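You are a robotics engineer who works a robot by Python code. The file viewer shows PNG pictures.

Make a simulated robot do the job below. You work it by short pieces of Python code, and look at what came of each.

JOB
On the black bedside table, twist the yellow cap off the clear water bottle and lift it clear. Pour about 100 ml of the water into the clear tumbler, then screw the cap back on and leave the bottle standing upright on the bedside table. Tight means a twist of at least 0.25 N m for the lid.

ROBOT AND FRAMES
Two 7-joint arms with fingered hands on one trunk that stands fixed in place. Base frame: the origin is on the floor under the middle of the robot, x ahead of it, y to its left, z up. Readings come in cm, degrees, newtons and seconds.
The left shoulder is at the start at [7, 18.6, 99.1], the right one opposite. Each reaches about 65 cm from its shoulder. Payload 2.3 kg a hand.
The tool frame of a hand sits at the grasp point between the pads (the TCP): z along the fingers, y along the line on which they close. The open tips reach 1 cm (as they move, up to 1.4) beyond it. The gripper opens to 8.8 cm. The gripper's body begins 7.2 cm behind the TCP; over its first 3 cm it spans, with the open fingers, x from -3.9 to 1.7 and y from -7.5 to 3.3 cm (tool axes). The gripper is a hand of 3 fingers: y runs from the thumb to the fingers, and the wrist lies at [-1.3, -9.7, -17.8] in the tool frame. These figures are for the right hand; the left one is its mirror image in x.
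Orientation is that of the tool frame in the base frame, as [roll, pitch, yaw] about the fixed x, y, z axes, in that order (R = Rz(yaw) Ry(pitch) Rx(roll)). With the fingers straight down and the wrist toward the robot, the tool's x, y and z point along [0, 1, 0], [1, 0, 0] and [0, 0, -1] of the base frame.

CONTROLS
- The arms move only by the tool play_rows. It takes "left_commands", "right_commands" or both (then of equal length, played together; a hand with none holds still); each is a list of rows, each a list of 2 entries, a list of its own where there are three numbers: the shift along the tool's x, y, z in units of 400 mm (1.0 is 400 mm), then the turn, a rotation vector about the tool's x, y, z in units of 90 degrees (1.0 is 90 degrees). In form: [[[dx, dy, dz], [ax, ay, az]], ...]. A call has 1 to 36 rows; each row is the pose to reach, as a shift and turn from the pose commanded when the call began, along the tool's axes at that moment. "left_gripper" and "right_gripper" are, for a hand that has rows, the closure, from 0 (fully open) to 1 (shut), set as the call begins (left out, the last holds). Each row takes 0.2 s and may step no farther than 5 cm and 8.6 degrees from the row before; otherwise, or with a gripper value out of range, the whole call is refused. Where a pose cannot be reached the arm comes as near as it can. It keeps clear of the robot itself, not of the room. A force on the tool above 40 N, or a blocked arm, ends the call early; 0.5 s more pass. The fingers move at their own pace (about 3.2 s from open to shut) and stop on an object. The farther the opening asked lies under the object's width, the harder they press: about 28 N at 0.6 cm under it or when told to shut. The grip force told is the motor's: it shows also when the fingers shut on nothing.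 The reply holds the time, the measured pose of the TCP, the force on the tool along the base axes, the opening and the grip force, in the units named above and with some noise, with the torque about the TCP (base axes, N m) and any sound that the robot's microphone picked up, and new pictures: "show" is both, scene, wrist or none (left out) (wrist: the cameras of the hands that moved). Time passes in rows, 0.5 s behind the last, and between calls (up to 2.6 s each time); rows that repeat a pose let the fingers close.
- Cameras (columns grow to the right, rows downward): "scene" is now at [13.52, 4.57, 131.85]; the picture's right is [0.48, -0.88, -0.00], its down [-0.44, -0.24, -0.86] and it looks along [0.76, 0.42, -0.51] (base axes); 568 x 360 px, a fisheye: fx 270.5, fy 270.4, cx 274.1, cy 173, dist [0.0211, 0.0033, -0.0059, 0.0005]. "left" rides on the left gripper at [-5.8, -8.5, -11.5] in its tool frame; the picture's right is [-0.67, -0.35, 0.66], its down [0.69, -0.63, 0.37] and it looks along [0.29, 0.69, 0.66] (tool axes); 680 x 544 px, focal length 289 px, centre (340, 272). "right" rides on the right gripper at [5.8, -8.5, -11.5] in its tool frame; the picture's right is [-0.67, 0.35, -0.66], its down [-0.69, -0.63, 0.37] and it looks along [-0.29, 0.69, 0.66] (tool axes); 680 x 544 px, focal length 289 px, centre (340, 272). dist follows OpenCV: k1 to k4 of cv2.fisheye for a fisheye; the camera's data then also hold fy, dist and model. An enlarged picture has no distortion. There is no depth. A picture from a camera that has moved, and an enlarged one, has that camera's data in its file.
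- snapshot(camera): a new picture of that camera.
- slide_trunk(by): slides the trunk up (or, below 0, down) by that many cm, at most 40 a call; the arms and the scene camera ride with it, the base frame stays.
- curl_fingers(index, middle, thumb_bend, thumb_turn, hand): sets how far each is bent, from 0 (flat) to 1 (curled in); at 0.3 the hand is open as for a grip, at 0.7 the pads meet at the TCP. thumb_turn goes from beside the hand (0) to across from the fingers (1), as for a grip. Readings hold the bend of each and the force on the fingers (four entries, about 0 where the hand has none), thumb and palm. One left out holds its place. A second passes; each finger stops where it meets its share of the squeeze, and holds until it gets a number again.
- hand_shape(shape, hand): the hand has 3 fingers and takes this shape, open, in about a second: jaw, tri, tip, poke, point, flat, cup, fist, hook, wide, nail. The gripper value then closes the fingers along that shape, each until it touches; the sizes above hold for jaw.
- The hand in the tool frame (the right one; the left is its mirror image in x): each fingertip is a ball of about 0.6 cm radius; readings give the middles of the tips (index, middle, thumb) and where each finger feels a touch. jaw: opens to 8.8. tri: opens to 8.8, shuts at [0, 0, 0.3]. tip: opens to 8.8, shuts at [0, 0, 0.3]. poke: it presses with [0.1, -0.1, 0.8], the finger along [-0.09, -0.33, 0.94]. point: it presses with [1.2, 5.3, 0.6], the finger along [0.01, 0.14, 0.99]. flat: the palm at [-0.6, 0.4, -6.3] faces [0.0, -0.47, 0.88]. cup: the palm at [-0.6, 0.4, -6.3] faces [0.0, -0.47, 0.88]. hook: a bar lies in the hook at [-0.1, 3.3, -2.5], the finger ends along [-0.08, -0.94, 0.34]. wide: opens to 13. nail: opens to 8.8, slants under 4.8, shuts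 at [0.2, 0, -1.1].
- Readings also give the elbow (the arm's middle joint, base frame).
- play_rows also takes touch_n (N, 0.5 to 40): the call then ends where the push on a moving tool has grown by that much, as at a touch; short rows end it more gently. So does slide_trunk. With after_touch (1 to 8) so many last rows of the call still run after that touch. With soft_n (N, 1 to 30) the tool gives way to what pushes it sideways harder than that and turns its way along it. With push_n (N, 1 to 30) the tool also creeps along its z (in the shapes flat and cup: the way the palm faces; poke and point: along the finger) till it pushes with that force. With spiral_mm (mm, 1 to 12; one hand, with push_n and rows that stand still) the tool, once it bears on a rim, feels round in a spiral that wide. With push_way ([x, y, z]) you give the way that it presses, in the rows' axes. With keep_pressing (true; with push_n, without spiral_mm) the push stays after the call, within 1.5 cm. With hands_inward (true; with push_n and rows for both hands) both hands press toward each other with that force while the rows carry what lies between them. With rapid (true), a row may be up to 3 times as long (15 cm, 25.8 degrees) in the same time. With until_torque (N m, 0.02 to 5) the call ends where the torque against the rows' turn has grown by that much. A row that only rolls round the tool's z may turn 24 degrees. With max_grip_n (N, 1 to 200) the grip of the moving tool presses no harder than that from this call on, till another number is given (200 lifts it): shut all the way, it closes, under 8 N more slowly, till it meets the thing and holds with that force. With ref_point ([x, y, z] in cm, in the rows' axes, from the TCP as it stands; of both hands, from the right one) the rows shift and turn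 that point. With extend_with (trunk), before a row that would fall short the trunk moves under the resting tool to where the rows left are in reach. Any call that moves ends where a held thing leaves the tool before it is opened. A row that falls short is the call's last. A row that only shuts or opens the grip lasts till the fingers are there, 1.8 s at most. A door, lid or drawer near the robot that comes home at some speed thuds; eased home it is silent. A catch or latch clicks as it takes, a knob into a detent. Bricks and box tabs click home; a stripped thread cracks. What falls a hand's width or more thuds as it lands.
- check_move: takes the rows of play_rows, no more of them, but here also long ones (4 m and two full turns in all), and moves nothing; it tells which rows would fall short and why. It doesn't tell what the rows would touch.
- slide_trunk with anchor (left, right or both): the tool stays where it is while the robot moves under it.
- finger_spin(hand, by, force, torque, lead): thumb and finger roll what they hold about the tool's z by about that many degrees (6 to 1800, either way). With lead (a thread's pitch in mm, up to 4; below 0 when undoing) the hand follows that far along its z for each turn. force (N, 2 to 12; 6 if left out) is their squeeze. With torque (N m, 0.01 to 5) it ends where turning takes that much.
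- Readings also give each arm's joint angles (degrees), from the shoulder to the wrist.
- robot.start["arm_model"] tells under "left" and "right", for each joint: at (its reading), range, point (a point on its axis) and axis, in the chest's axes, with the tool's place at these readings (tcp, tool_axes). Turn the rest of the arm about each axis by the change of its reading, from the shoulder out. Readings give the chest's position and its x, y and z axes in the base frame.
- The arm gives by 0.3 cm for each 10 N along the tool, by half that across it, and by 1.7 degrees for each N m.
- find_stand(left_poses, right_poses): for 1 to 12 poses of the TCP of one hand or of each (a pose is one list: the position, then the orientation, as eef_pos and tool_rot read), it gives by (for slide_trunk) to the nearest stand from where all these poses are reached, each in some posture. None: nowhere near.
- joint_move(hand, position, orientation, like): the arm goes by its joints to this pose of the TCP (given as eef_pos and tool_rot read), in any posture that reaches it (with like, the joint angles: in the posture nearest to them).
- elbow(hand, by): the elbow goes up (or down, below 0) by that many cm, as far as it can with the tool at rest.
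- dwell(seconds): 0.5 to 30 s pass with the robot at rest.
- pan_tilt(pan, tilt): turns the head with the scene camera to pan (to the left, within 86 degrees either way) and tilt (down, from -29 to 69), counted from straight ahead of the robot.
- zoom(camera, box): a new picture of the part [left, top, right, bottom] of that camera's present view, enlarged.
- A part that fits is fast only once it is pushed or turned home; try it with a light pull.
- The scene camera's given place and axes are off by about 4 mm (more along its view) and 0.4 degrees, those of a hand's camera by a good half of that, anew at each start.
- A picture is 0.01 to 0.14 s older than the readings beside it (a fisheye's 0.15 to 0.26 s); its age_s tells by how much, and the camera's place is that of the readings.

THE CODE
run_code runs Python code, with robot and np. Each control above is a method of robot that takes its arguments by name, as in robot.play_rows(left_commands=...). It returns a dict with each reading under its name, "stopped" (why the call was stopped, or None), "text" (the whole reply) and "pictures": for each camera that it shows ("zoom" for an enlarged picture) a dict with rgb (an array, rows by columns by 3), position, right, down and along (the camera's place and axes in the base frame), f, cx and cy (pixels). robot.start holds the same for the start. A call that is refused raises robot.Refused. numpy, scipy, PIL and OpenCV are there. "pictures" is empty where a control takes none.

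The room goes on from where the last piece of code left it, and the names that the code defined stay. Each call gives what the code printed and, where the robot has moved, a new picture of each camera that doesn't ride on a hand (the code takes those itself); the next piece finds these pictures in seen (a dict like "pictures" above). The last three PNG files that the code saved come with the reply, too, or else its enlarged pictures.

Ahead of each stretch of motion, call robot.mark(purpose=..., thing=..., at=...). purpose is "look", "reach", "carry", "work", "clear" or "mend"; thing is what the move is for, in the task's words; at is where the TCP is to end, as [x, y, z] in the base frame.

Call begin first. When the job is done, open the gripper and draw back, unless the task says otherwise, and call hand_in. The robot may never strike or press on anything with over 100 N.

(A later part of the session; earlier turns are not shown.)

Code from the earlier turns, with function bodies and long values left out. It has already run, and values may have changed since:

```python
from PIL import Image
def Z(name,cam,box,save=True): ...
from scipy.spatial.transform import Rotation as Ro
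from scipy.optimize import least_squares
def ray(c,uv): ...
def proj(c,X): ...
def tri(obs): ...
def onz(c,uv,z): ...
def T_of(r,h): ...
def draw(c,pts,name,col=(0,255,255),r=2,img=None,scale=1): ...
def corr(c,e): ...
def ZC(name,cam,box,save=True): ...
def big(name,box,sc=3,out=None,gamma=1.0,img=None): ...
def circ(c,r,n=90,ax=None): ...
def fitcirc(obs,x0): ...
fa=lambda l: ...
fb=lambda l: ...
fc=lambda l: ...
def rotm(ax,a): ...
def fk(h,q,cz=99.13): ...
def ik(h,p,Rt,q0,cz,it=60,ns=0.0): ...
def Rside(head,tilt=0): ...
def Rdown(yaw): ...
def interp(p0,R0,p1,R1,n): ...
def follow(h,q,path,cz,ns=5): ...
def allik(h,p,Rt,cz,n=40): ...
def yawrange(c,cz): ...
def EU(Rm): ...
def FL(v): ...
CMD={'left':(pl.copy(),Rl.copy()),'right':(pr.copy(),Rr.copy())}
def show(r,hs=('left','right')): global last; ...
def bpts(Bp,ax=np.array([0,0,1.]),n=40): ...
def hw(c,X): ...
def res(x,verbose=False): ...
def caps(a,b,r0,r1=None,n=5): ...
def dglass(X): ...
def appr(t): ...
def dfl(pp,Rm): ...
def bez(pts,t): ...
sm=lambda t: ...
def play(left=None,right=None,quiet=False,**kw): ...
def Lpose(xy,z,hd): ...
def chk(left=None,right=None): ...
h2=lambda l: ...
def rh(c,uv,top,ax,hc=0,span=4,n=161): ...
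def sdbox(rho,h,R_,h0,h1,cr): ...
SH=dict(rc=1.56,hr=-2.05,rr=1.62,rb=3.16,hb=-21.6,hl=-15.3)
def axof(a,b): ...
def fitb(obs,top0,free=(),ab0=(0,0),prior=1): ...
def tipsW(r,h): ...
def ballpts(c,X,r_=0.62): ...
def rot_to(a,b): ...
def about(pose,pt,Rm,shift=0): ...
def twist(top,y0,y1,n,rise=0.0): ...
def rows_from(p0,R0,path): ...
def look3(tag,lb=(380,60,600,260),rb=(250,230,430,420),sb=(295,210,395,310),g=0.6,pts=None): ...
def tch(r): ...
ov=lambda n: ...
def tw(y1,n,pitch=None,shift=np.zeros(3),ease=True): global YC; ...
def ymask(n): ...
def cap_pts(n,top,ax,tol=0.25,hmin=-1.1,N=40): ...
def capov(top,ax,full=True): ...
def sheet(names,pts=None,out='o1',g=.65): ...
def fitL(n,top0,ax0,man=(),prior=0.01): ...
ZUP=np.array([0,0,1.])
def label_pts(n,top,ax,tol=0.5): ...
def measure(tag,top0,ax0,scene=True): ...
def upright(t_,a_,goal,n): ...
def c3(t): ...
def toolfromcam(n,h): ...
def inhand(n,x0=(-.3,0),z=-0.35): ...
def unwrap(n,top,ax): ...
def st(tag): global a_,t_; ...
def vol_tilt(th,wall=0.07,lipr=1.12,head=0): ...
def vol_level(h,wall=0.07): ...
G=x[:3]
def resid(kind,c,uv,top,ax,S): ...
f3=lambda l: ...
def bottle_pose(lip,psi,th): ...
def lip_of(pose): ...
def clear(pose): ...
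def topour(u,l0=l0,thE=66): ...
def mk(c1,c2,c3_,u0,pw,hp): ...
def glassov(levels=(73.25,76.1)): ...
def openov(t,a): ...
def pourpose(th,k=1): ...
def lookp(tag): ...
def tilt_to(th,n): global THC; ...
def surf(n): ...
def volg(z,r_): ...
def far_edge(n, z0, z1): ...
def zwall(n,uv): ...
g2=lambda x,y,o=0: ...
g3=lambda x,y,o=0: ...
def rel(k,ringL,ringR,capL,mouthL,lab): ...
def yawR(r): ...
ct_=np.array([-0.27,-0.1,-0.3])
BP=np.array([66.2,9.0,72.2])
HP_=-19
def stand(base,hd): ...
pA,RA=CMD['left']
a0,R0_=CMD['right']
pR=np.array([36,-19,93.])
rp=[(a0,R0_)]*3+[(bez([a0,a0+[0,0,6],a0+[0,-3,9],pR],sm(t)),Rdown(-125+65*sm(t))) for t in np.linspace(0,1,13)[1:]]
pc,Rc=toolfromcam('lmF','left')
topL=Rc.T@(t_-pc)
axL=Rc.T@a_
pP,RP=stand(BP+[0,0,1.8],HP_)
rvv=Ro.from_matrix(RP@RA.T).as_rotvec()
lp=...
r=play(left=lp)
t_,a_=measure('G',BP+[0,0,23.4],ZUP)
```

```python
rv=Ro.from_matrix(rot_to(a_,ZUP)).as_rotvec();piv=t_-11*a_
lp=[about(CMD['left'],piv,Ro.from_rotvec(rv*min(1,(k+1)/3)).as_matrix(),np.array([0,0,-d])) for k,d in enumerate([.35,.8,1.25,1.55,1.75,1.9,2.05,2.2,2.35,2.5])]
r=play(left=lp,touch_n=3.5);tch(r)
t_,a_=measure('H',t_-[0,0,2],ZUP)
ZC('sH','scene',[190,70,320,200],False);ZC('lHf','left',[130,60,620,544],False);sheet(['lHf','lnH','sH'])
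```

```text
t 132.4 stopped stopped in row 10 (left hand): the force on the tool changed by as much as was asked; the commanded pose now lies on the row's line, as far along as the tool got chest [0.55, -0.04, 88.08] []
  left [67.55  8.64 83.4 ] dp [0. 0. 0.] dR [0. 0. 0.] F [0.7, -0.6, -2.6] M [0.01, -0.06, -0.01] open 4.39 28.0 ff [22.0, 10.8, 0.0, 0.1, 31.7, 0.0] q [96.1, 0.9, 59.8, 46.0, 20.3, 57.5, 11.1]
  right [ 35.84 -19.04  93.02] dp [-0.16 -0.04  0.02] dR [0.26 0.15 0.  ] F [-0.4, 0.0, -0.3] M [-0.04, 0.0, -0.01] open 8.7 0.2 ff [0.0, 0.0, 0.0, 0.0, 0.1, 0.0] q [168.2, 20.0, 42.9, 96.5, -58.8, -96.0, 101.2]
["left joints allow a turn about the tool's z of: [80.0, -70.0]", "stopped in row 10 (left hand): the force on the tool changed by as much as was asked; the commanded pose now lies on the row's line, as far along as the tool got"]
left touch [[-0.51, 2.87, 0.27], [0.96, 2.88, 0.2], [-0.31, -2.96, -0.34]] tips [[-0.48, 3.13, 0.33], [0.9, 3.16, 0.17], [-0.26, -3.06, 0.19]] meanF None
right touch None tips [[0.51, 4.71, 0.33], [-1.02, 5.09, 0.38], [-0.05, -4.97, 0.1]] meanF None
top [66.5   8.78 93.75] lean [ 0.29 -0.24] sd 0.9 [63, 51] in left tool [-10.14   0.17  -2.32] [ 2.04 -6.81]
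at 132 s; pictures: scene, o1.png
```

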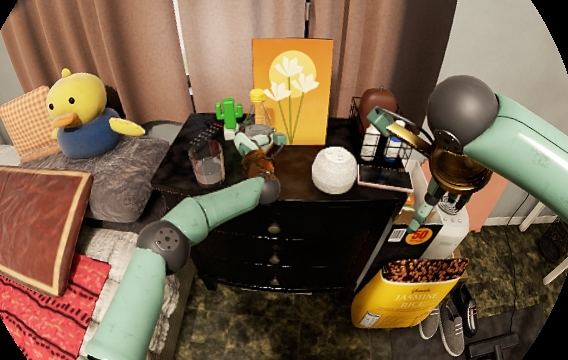

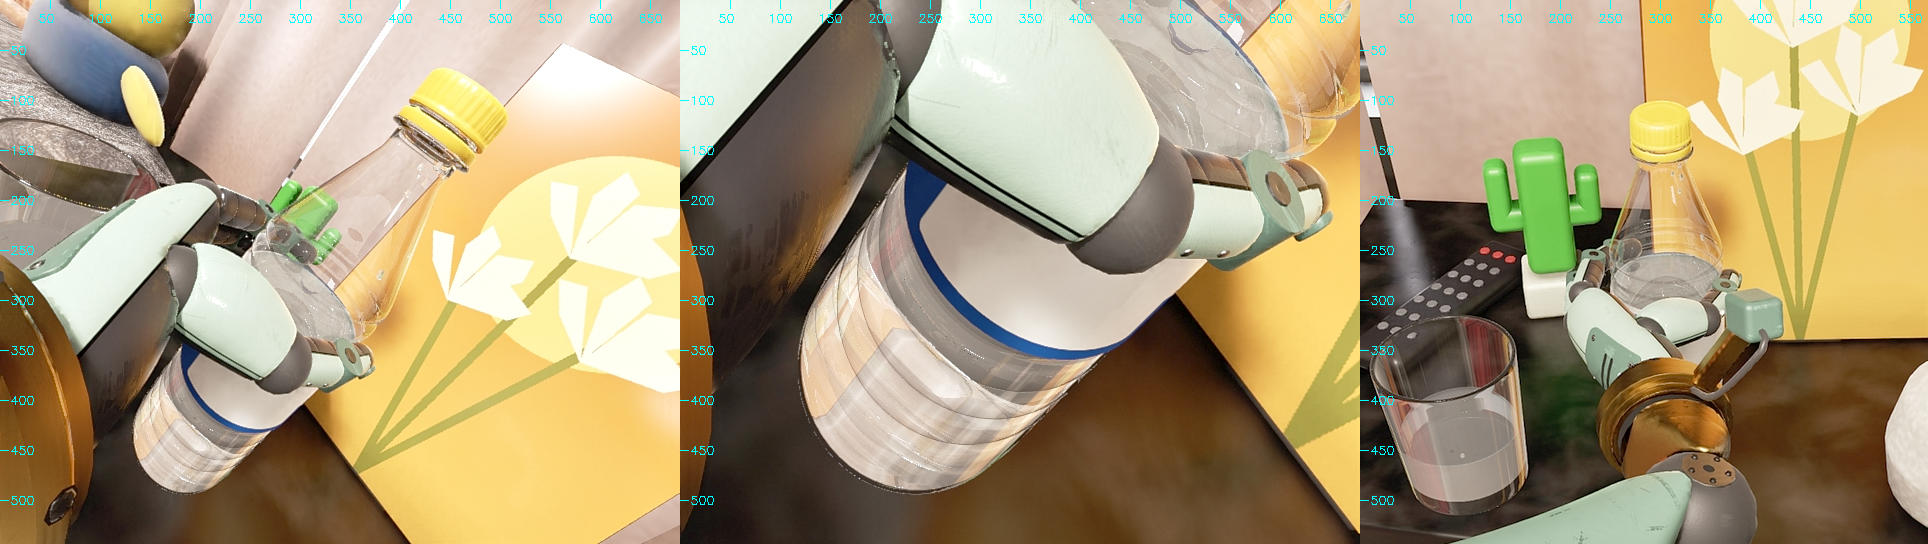

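```python
a0,R0_=CMD['left'];B=np.array([t_[0],t_[1],72.2]);zh=R0_[:,2]*[1,1,0];zh/=np.linalg.norm(zh)
pX=np.array([50,10,91.])
ret=[(bez([a0,a0-5*zh+[0,0,2.5],a0-11*zh+[0,-1,7],pX],sm(t)),Ro.from_euler('z',-14*sm(t)**2,degrees=True).as_matrix()@R0_) for t in np.linspace(0,1,13)[1:]]
print(np.array([dfl(*p_) for p_ in ret]).T,chk(ret).split('\n')[0])
robot.mark(purpose='clear',thing='clear water bottle',at=FL(pX))
r=play(left=[(a0-[0,0,0.04],R0_)]*4,left_gripper=0.0)
t_,a_=measure('I',t_,ZUP)
if r['left_opening']>8.4 and max(r['left_finger forces'])<0.5 and np.abs(np.degrees(a_[:2])).max()<2 and np.linalg.norm(t_[:2]-B[:2])<0.6:
    r=play(left=ret)
ZC('sI','scene',[175,70,325,220]);ZC('lI','left',[0,0,680,544])
```

```text
[[ 2.46  2.4   2.6   3.3   4.34  5.35  6.46  7.59  8.69  9.64 10.31 10.55]
 [ 0.25  0.55  1.03  1.83  3.09  4.36  5.82  7.33  8.77  9.98 10.82 11.13]] every row is in reach
t 134.6 stopped None chest [0.53, -0.01, 88.11] []
  left [67.53  8.59 83.4 ] dp [-0.02 -0.05  0.04] dR [0. 0. 0.] F [0.1, -0.1, 0.0] M [-0.01, -0.03, -0.03] open 8.53 0.1 ff [0.0, 0.0, 0.0, 0.0, 0.0, 0.1] q [95.9, 0.9, 59.8, 46.0, 20.3, 57.5, 11.2]
  right [ 35.82 -19.07  93.03] dp [-0.18 -0.07  0.03] dR [0.26 0.15 0.  ] F [0.5, 0.7, 0.5] M [-0.03, -0.01, 0.0] open 8.7 0.0 ff [0.0, 0.0, 0.0, 0.0, 0.0, 0.0] q [168.1, 19.9, 42.8, 96.4, -58.8, -95.9, 101.1]
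["left joints allow a turn about the tool's z of: [80.0, -70.0]"]
top [66.66  8.95 93.8 ] lean [0.89 0.45] sd 0.93 [62, 51] in left tool [-10.2    0.44  -2.23] [ 2.88 -6.47]
t 137.9 stopped None chest [0.45, 0.07, 88.17] []
  left [50.14  9.79 91.05] dp [ 0.14 -0.21  0.05] dR [-0.15 -0.14  0.3 ] F [0.2, -0.2, -0.4] M [0.01, 0.02, 0.03] open 8.53 0.1 ff [0.1, 0.0, 0.0, 0.1, 0.0, 0.0] q [125.5, 36.9, 60.1, 127.0, 20.5, 82.0, 14.9]
  right [ 35.91 -19.02  92.93] dp [-0.09 -0.02 -0.07] dR [ 0.17  0.1  -0.  ] F [0.2, -0.3, 0.3] M [0.0, 0.01, -0.01] open 8.7 0.1 ff [0.0, 0.0, 0.0, 0.0, 0.0, 0.0] q [167.9, 19.9, 42.8, 96.2, -58.9, -95.9, 101.0]
["left joints allow a turn about the tool's z of: [300.0, -240.0]"]
at 138 s; pictures: scene, sI.png, lI.png
```

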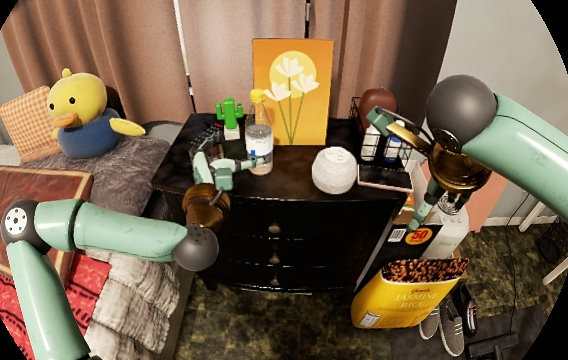

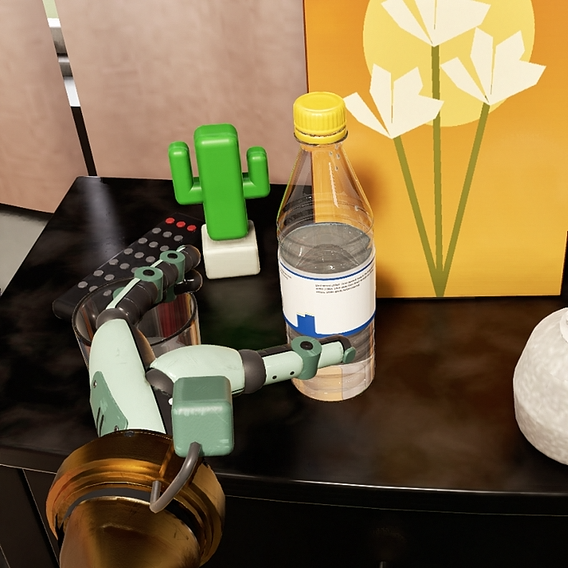

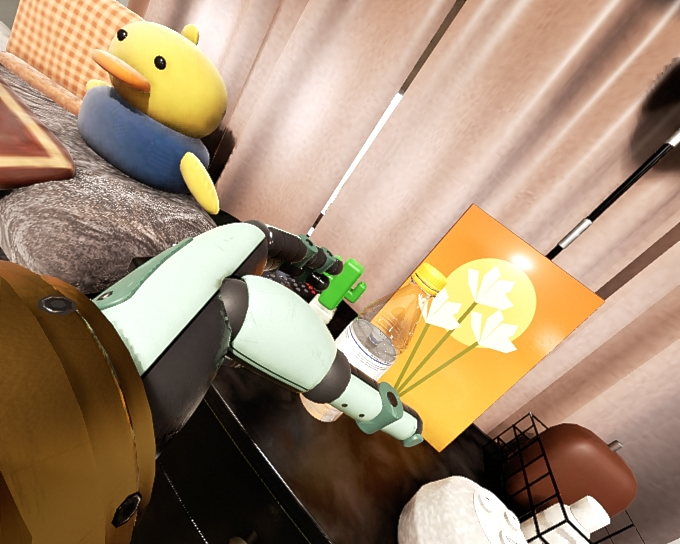

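```python
ZC('sJ','scene',[185,80,295,190],False);ZC('lJ','left',[290,250,480,430],False)
tJ=np.array([66.5,8.9,93.75])
so=least_squares(lambda x:[resid('cap','sJ',uv,np.r_[x,93.75],ZUP,SH) for uv in cap_pts('sJ',tJ,ZUP,.3)]+list((x-tJ[:2])/.3),tJ[:2],loss='soft_l1');tJ=np.r_[so.x,93.75];print(tJ)
sheet(['sJ','lJ'],np.vstack([capov(tJ,ZUP),circ(tJ-[0,0,10],3.12,50),circ(G,3.99,50)]),g=.9)
```

```text
[66.2   9.07 93.75]
at 138 s; pictures: o1.png
```

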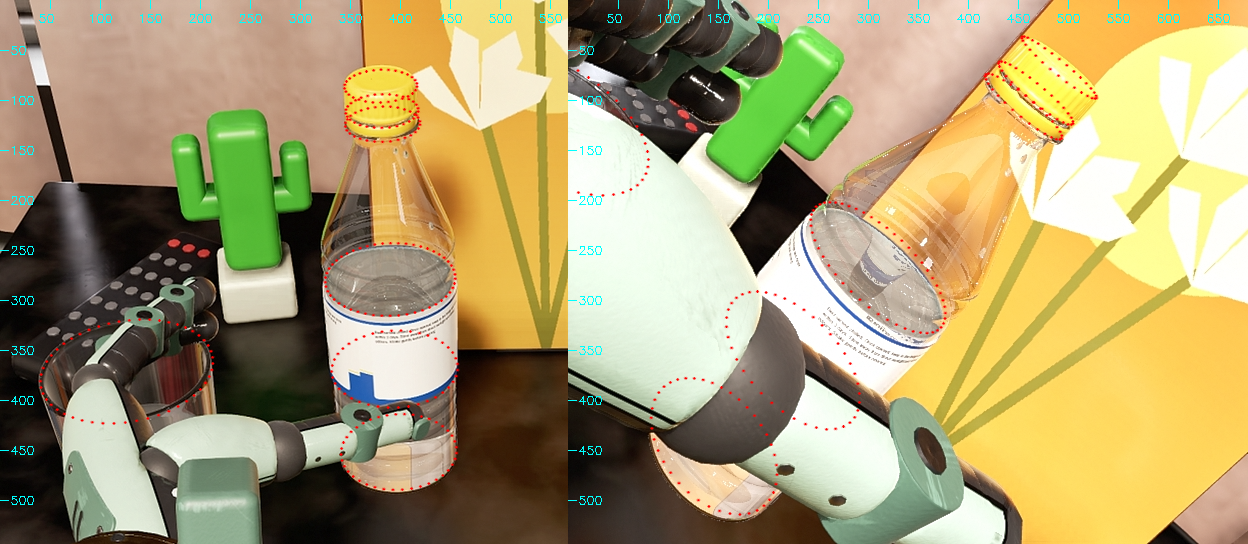

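Request:
hand_in()

```text
Handed in.
```

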